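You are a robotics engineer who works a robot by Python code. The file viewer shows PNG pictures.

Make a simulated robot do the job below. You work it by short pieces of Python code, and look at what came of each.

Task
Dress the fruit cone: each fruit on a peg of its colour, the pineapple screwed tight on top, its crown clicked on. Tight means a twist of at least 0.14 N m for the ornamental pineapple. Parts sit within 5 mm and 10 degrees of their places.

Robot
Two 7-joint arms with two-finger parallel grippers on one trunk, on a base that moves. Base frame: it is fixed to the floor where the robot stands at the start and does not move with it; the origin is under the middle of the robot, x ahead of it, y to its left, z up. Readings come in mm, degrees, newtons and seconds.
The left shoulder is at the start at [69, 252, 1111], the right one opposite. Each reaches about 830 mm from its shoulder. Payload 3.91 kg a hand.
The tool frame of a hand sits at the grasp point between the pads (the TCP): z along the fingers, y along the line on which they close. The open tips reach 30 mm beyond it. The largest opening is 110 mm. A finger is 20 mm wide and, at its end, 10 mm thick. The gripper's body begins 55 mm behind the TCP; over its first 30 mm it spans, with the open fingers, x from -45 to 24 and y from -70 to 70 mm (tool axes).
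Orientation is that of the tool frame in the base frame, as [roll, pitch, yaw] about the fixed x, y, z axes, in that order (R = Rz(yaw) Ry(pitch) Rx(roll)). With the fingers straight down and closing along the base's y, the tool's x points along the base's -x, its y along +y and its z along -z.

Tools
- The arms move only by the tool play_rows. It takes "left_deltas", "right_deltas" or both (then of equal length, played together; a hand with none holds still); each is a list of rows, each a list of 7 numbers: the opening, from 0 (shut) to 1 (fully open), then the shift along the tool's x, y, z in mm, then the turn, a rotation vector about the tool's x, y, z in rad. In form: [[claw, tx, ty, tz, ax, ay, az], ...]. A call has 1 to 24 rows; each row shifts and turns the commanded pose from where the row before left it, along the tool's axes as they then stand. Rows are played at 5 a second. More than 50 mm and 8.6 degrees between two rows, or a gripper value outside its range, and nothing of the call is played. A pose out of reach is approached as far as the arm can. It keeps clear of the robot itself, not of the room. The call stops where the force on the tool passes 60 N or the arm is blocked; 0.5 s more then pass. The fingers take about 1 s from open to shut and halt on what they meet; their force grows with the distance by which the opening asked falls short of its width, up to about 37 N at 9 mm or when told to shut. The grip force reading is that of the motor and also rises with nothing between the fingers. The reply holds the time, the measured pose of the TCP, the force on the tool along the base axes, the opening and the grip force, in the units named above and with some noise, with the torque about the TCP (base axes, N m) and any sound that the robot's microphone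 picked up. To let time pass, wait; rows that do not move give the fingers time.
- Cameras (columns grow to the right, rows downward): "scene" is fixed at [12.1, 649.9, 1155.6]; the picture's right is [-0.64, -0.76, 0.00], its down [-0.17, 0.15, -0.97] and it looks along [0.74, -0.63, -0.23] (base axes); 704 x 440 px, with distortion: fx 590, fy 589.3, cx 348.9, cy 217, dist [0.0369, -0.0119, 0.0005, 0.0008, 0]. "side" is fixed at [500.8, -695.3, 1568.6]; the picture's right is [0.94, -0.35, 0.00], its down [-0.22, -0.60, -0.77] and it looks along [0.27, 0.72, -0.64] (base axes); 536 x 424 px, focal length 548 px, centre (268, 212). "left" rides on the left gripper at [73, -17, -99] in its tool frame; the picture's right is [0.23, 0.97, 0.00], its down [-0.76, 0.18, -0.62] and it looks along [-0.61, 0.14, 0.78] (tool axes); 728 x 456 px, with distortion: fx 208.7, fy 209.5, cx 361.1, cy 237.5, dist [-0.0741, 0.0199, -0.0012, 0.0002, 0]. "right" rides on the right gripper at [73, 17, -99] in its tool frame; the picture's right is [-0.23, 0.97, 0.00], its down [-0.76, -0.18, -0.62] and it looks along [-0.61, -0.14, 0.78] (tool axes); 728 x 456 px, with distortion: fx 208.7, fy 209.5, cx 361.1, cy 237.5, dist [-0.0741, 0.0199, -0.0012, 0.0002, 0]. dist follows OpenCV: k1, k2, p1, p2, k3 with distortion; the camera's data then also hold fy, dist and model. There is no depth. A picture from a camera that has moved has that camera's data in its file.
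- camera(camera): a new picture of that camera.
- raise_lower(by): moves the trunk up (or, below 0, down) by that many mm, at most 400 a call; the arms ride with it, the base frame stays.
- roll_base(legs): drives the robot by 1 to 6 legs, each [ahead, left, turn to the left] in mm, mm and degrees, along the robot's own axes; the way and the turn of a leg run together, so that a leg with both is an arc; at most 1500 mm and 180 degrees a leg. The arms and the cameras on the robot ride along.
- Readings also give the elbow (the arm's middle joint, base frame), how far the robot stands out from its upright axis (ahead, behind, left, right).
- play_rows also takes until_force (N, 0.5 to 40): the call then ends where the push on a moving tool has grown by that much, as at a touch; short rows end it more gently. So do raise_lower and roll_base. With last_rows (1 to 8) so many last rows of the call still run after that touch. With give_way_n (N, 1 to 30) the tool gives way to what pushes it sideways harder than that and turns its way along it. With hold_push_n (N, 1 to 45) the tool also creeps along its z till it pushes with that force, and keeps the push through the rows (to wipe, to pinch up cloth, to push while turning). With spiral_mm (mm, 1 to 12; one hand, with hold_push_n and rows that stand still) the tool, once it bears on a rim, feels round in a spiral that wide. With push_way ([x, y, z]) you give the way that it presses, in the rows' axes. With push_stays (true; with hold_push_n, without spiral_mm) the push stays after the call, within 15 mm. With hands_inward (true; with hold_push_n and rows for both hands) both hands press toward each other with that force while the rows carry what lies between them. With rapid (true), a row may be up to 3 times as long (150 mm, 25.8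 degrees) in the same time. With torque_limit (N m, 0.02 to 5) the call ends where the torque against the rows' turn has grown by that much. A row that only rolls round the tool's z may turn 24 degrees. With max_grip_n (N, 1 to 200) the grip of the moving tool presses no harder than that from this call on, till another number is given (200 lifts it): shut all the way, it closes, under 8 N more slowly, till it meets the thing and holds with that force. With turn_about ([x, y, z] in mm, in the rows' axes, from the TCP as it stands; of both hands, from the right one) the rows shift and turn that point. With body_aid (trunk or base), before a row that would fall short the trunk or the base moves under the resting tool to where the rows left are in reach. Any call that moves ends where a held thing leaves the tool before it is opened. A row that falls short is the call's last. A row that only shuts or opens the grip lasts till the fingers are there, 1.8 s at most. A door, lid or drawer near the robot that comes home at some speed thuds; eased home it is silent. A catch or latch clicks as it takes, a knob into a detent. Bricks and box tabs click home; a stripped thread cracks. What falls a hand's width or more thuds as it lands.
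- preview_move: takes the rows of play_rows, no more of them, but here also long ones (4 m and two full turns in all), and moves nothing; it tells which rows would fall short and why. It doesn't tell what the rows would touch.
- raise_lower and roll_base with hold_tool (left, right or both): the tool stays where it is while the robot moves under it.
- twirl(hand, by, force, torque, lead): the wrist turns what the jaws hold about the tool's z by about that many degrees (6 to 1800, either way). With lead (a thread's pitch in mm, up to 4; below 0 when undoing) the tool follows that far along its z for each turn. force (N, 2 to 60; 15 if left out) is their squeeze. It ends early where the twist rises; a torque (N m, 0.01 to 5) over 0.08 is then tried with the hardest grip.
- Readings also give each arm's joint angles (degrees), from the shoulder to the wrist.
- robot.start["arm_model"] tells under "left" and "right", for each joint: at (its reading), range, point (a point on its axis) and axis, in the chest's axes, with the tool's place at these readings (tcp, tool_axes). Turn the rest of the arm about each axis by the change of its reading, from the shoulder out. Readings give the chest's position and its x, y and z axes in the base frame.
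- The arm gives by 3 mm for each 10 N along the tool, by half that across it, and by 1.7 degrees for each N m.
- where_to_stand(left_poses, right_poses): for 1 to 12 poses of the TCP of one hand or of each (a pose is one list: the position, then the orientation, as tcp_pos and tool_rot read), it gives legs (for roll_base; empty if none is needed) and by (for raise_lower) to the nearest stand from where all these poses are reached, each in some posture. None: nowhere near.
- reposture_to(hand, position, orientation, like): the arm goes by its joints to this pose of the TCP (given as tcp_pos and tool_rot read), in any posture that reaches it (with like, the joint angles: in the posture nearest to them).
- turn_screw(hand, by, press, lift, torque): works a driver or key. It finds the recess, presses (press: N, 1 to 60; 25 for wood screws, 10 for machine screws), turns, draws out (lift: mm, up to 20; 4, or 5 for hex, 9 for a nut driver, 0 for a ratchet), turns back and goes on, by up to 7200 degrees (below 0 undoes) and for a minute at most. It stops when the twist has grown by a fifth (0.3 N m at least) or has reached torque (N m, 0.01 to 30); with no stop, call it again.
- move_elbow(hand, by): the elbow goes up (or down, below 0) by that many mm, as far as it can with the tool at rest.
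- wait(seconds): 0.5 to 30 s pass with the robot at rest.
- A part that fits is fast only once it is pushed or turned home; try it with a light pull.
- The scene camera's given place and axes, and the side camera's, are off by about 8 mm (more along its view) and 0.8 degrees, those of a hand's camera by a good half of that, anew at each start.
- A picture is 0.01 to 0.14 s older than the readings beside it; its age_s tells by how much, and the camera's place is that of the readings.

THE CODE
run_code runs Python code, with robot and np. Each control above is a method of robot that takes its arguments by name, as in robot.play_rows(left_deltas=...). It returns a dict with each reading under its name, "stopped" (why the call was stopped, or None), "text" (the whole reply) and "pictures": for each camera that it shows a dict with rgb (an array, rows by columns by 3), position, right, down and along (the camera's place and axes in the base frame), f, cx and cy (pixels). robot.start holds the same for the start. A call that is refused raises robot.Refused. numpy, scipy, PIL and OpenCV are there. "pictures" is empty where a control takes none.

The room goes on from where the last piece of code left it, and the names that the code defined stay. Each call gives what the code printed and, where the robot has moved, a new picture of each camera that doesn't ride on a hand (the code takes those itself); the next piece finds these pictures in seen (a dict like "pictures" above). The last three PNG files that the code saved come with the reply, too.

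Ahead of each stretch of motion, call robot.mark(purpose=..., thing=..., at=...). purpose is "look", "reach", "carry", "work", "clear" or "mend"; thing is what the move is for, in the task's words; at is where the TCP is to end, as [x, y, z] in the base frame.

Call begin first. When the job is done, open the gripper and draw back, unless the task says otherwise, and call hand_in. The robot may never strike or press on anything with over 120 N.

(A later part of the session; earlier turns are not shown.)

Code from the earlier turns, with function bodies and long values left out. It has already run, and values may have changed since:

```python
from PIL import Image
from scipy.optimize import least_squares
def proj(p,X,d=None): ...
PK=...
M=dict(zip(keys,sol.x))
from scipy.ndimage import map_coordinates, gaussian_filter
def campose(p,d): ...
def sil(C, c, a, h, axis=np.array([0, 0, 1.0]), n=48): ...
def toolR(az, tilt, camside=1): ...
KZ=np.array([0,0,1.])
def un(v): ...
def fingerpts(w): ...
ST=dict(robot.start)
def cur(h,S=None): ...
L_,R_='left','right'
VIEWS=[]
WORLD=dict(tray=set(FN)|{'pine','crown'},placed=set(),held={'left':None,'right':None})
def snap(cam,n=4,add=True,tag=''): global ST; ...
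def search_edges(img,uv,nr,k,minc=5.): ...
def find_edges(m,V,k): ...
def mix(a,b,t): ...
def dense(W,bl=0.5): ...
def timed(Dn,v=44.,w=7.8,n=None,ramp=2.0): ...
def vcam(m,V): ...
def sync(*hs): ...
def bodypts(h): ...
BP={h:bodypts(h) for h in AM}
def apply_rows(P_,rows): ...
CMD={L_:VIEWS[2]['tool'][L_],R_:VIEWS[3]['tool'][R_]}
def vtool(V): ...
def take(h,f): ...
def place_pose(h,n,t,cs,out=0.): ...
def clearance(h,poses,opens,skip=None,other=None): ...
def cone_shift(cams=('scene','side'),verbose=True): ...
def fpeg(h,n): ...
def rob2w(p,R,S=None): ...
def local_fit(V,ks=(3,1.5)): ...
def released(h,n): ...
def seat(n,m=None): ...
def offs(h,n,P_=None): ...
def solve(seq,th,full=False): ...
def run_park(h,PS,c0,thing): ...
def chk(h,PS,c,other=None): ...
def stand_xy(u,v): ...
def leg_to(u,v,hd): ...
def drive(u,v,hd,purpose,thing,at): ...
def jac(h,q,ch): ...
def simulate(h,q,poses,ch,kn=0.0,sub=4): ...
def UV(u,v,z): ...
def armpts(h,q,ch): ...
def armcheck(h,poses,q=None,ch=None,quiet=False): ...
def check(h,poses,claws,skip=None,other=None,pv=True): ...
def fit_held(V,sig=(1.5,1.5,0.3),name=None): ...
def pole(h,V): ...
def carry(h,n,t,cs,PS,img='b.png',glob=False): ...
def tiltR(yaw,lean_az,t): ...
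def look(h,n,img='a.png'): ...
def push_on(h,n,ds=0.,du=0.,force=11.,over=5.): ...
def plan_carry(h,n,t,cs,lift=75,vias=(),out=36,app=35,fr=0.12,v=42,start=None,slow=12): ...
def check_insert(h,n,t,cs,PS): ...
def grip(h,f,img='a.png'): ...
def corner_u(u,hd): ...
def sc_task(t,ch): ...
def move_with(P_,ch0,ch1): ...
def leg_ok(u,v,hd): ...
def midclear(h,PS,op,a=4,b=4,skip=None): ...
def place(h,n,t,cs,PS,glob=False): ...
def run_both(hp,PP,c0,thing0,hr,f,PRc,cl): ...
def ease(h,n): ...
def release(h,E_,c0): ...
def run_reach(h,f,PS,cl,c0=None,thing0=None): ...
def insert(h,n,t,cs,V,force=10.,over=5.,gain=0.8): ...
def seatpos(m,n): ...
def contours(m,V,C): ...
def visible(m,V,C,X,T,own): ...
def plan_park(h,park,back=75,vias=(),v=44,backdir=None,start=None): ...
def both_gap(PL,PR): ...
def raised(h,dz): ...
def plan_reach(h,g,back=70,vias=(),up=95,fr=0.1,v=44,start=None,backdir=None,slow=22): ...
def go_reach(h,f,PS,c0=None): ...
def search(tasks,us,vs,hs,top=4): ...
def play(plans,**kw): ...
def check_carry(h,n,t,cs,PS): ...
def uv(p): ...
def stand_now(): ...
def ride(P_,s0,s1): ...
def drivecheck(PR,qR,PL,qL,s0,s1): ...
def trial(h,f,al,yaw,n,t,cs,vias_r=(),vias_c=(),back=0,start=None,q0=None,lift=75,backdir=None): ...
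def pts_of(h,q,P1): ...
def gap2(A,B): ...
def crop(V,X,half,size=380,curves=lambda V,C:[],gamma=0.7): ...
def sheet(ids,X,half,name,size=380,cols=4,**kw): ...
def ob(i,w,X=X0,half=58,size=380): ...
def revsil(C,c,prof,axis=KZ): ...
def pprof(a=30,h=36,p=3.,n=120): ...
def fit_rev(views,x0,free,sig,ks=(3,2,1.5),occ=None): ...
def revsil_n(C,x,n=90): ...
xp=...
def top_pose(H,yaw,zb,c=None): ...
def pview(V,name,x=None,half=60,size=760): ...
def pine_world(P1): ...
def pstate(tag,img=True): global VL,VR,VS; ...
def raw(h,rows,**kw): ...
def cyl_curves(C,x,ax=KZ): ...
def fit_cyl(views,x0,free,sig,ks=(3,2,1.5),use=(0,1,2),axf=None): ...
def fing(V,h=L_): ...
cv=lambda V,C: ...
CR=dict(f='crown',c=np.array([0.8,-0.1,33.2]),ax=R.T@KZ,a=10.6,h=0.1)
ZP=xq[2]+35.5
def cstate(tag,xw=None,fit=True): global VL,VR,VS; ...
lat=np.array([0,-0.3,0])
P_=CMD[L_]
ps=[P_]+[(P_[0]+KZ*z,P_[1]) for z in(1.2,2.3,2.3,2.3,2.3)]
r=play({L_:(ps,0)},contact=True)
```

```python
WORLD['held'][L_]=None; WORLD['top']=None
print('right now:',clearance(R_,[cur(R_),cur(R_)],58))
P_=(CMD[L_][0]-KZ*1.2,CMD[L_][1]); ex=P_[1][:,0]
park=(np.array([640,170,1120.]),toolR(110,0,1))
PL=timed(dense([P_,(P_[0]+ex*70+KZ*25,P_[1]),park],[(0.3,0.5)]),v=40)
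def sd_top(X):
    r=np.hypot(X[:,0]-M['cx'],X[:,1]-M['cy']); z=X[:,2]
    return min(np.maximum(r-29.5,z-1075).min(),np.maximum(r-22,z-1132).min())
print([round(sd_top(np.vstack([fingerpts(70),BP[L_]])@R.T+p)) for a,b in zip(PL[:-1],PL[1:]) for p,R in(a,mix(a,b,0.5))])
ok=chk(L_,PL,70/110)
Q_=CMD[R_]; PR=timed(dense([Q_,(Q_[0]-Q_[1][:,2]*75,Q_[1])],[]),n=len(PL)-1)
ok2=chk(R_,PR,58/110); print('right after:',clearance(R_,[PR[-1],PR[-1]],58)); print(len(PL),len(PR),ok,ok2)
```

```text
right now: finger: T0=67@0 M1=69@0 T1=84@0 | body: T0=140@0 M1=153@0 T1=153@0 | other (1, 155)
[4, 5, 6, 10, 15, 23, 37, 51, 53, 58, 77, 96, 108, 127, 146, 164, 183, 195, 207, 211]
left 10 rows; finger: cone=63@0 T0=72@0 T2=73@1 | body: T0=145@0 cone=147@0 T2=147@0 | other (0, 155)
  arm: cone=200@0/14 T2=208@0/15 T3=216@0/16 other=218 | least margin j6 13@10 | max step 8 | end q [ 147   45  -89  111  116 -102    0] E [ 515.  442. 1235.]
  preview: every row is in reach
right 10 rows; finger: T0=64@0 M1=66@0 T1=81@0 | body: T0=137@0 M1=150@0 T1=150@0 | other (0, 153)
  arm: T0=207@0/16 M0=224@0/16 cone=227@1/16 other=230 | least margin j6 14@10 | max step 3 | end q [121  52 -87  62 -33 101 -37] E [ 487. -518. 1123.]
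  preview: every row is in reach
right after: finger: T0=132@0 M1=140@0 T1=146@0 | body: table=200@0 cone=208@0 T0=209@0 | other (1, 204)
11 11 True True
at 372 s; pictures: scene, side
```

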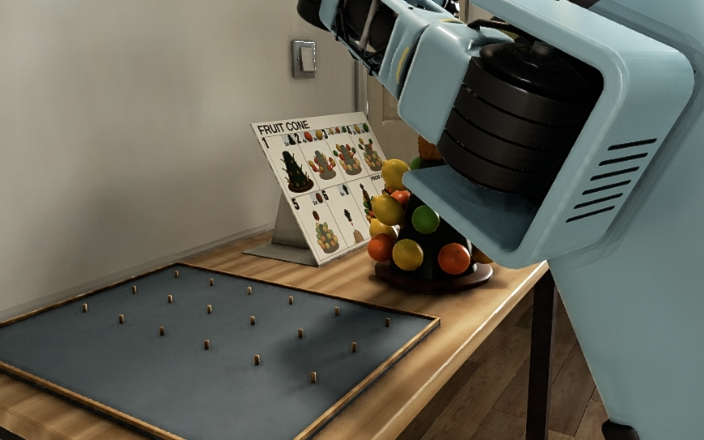

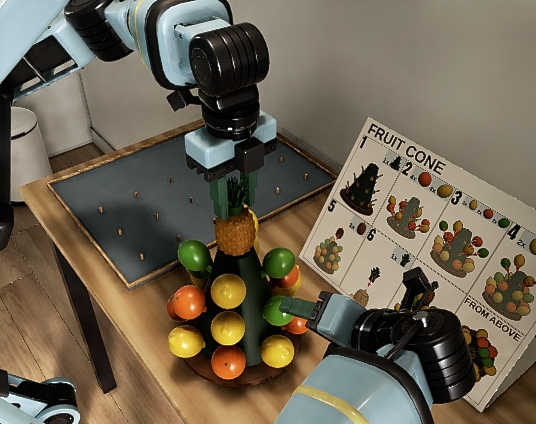

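```python
P_=CMD[L_]
PL=timed(dense([P_,(P_[0]+ex*70+KZ*25,P_[1]),park],[(0.3,0.5)]),v=40)
PR=timed(dense([Q_,(Q_[0]-Q_[1][:,2]*75,Q_[1])],[]),n=len(PL)-1)
robot.mark(purpose='clear',thing='crown',at=[float(v) for v in park[0]])
r=play({L_:([P_,P_],[72/110])},contact=True,max_grip_n=200)
if ST['left_opening']>60:
    r=play({L_:(PL,72/110),R_:(PR,58/110)})
    VR=snap(R_,8,tag='end R'); local_fit(VR); VL=snap(L_,8,tag='end L'); VS=snap('side',8,tag='end S',add=False); VC=snap('scene',8,tag='end C',add=False)
    XE=np.array([M['cx'],M['cy'],965.])
    Image.fromarray(np.hstack([crop(V,XE,185,760,gamma=0.75)[0] for V in(VR,VS)])).save('a.png')
    Image.fromarray(np.hstack([crop(V,XE,185,760,gamma=0.75)[0] for V in(VL,VC)])).save('b.png')
```

```text
t 373.1 stopped: - {'stops so far': 1}
  left [671.87, -128.1, 1109.98] [-179.918, -0.189, 109.889] F [0.7, -0.9, -0.3] T [-0.01, -0.02, -0.03] open 72.7 0.0 q [144.4, -6.3, -91.2, 67.2, 115.2, -96.2, 6.2] E [574.7, 159.2, 1255.3]
   off target [0.7 0.8 0.6] [-0.04 -0.03 -0.06]
t 375.5 stopped: - {'stops so far': 1}
  left [639.5, 170.76, 1117.14] [-179.911, 0.088, 109.775] F [0.0, 1.0, -0.4] T [0.0, 0.02, -0.04] open 72.7 0.0 q [145.5, 45.1, -88.3, 110.6, 115.5, -102.0, 0.2] E [516.5, 441.8, 1228.8]
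   off target [-0.5  0.8 -2.9] [-0.11  0.05 -0.23]
  right [743.51, -349.91, 1044.49] [-127.271, -29.116, 38.423] F [0.5, 0.1, -0.3] T [0.02, -0.05, 0.03] open 58.2 0.0 q [120.2, 51.9, -86.6, 61.9, -33.1, 100.8, -36.4] E [485.2, -515.9, 1123.8]
   off target [-0.8  1.2  0. ] [0.02 0.01 0.08]
  view end R 227 0.42 [ 0.2   0.28 -0.15 -0.06  0.    0.06]
at 376 s; pictures: scene, side, a.png, b.png
```

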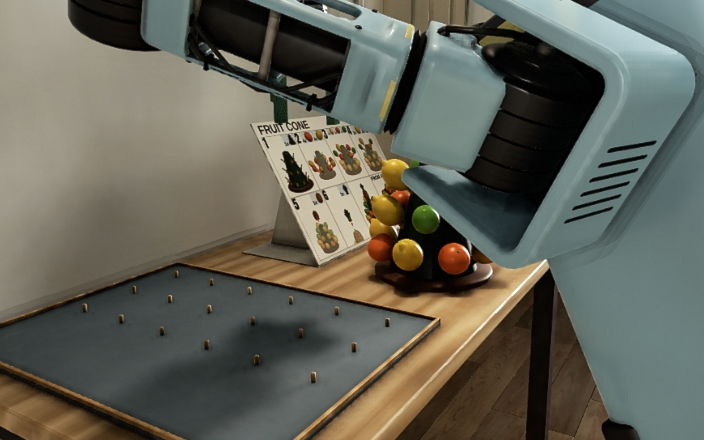

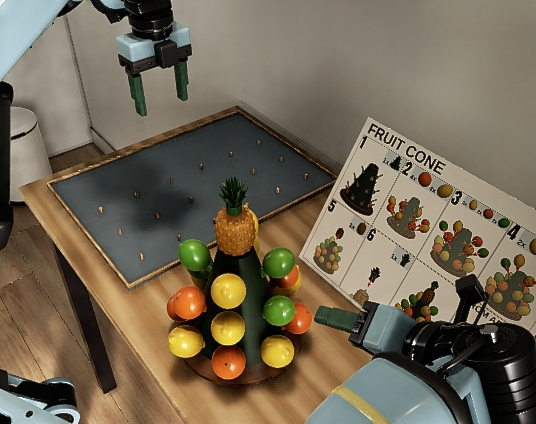

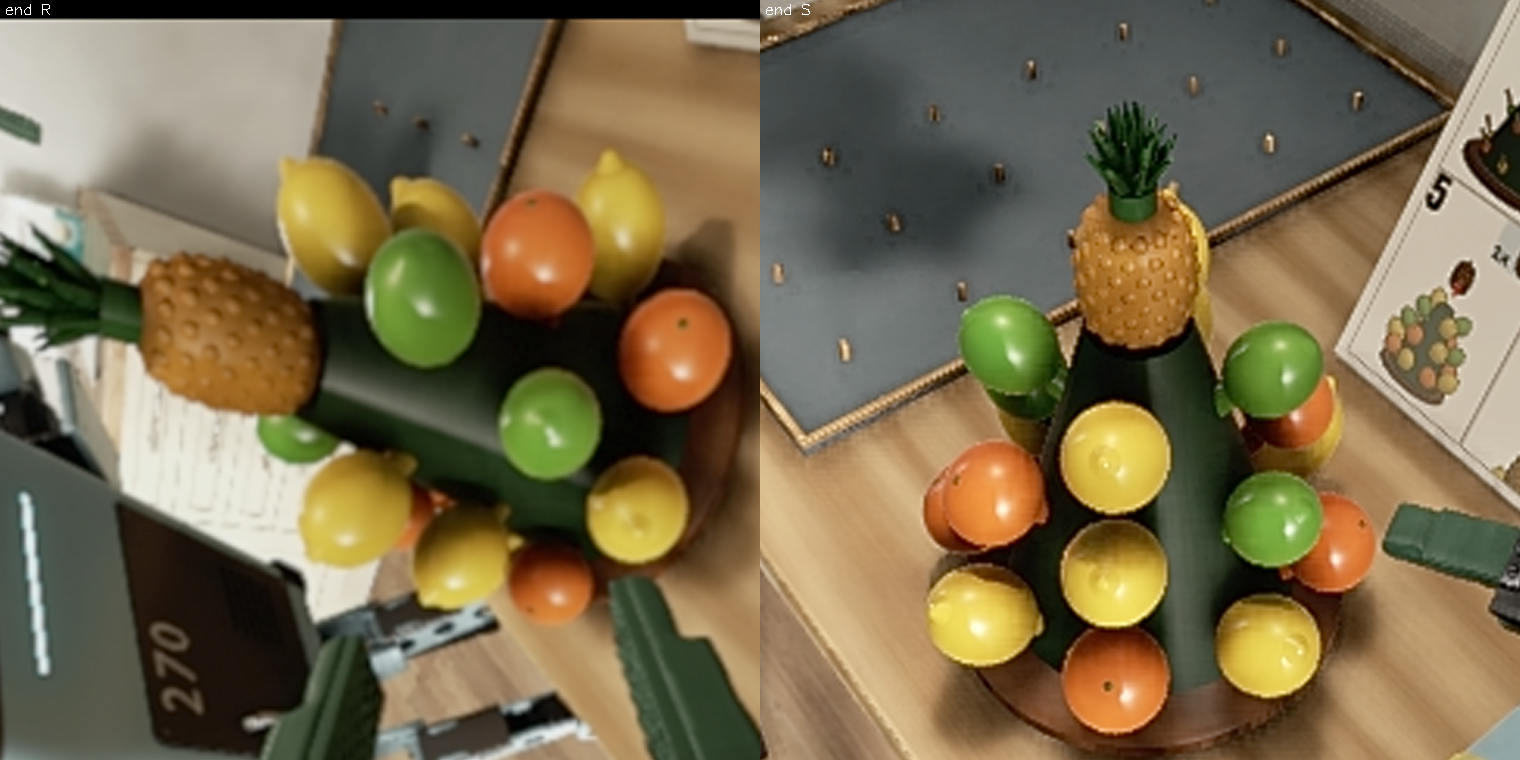

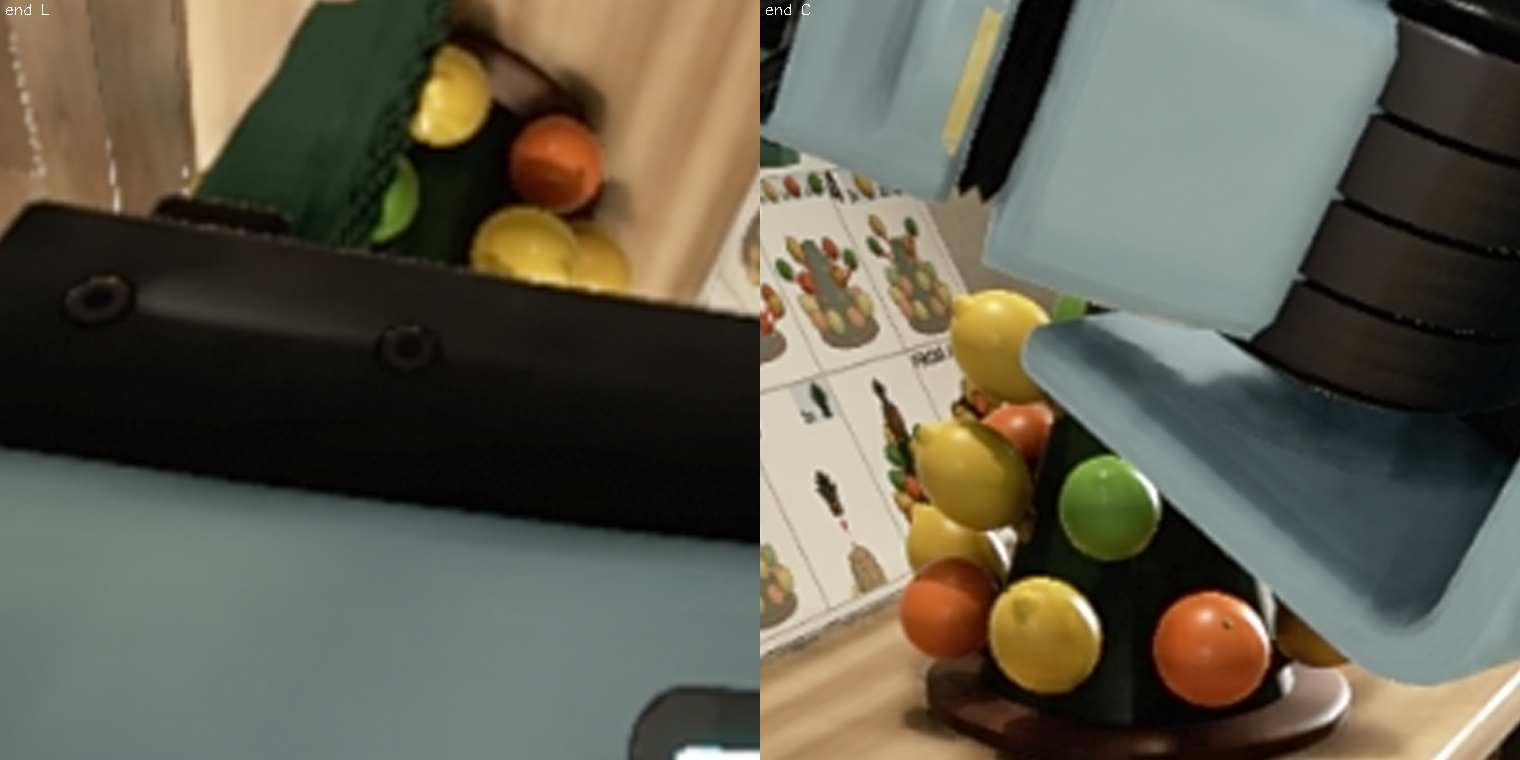

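```python
late=[VR,VS,VC]+[V for V in VIEWS if V['tag'] in('pull 2','pre pin','elbow up')]
for V in late[:3]: find_edges(M,V,2.5)
for n in PK:
    c,d=seatpos(M,n); k=PK[n]; A=[];b=[]; used=[]
    for V in late:
        if V['tag']=='end C' and n not in('B4','B5','B6','M3','M4'): continue
        dd=vcam(M,V); C,R=campose(V['p'],dd); X,uz=sil(C,c,M['a'+k],M['h'+k],d,n=60)
        T_=np.roll(X,-1,0)-np.roll(X,1,0); ok=visible(M,V,C,X,T_,np.array(['@'+n]*60))&((X-C)@R[2]>20)&(np.abs(uz)<0.85)
        u=proj(V['p'],X,dd); H,W=V['p']['rgb'].shape[:2]; ok&=(u[:,0]>6)&(u[:,0]<W-7)&(u[:,1]>6)&(u[:,1]<H-7)
        if ok.sum()<8: continue
        tg=un(np.roll(u,-1,0)-np.roll(u,1,0)); nr=np.stack([tg[:,1],-tg[:,0]],1); idx=np.where(ok)[0]
        img=gaussian_filter((V['p']['rgb']/255.)**0.75*255,(0.5,0.5,0)); off,good=search_edges(img,u[idx],nr[idx],4); idx=idx[good]
        A.append(((proj(V['p'],X[idx]+d,dd)-u[idx])*nr[idx]).sum(1)); b.append(off[good]); used.append(V['tag'])
    A=np.concatenate(A); b=np.concatenate(b); s=least_squares(lambda x:A*x-b,[0.],loss='cauchy',f_scale=0.7)
    print(n,k,'out %.1f mm'%s.x[0],'n',len(b),'px %.2f'%np.median(np.abs(s.fun)))
xq,nn,md=fit_rev([VR,VS],np.r_[M['cx'],M['cy'],1039,xp[3:]],[0,1,2,6,7],np.array([2,2,2.,.05,.05])); print('pineapple',xq[:3].round(1),np.degrees(xq[6:]).round(1))
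xk,nn,md=fit_cyl([VR,VS],[M['cx'],M['cy'],1075,10.6,12],[0,1,2],np.array([2,2,2.])); print('crown underside',xk[:3].round(1),'axis',round(M['cx'],1),round(M['cy'],1))
```

```text
B0 O out -0.1 mm n 140 px 0.25
B1 Y out 1.3 mm n 127 px 0.26
B2 O out -0.1 mm n 91 px 0.26
B3 Y out -0.3 mm n 65 px 0.41
B4 O out -0.9 mm n 71 px 0.41
B5 Y out 0.9 mm n 127 px 0.21
B6 O out -1.0 mm n 129 px 0.31
B7 Y out 0.4 mm n 92 px 0.17
M0 Y out -0.6 mm n 140 px 0.30
M1 G out 0.8 mm n 135 px 0.29
M2 O out -0.6 mm n 184 px 0.40
M3 Y out -0.0 mm n 109 px 0.48
M4 G out 0.2 mm n 188 px 0.45
M5 O out -0.3 mm n 125 px 0.33
T0 Y out -0.4 mm n 151 px 0.26
T1 G out -0.3 mm n 169 px 0.51
T2 Y out -0.4 mm n 193 px 0.39
T3 G out 0.1 mm n 169 px 0.34
pineapple [ 671.7 -127.5 1037.8] [-0.3  0.2]
crown underside [ 671.7 -127.4 1074.6] axis 671.5 -127.0
at 376 s; pictures: none, as the robot has not moved
```

Request:
hand_in()

```text
Handed in.
```

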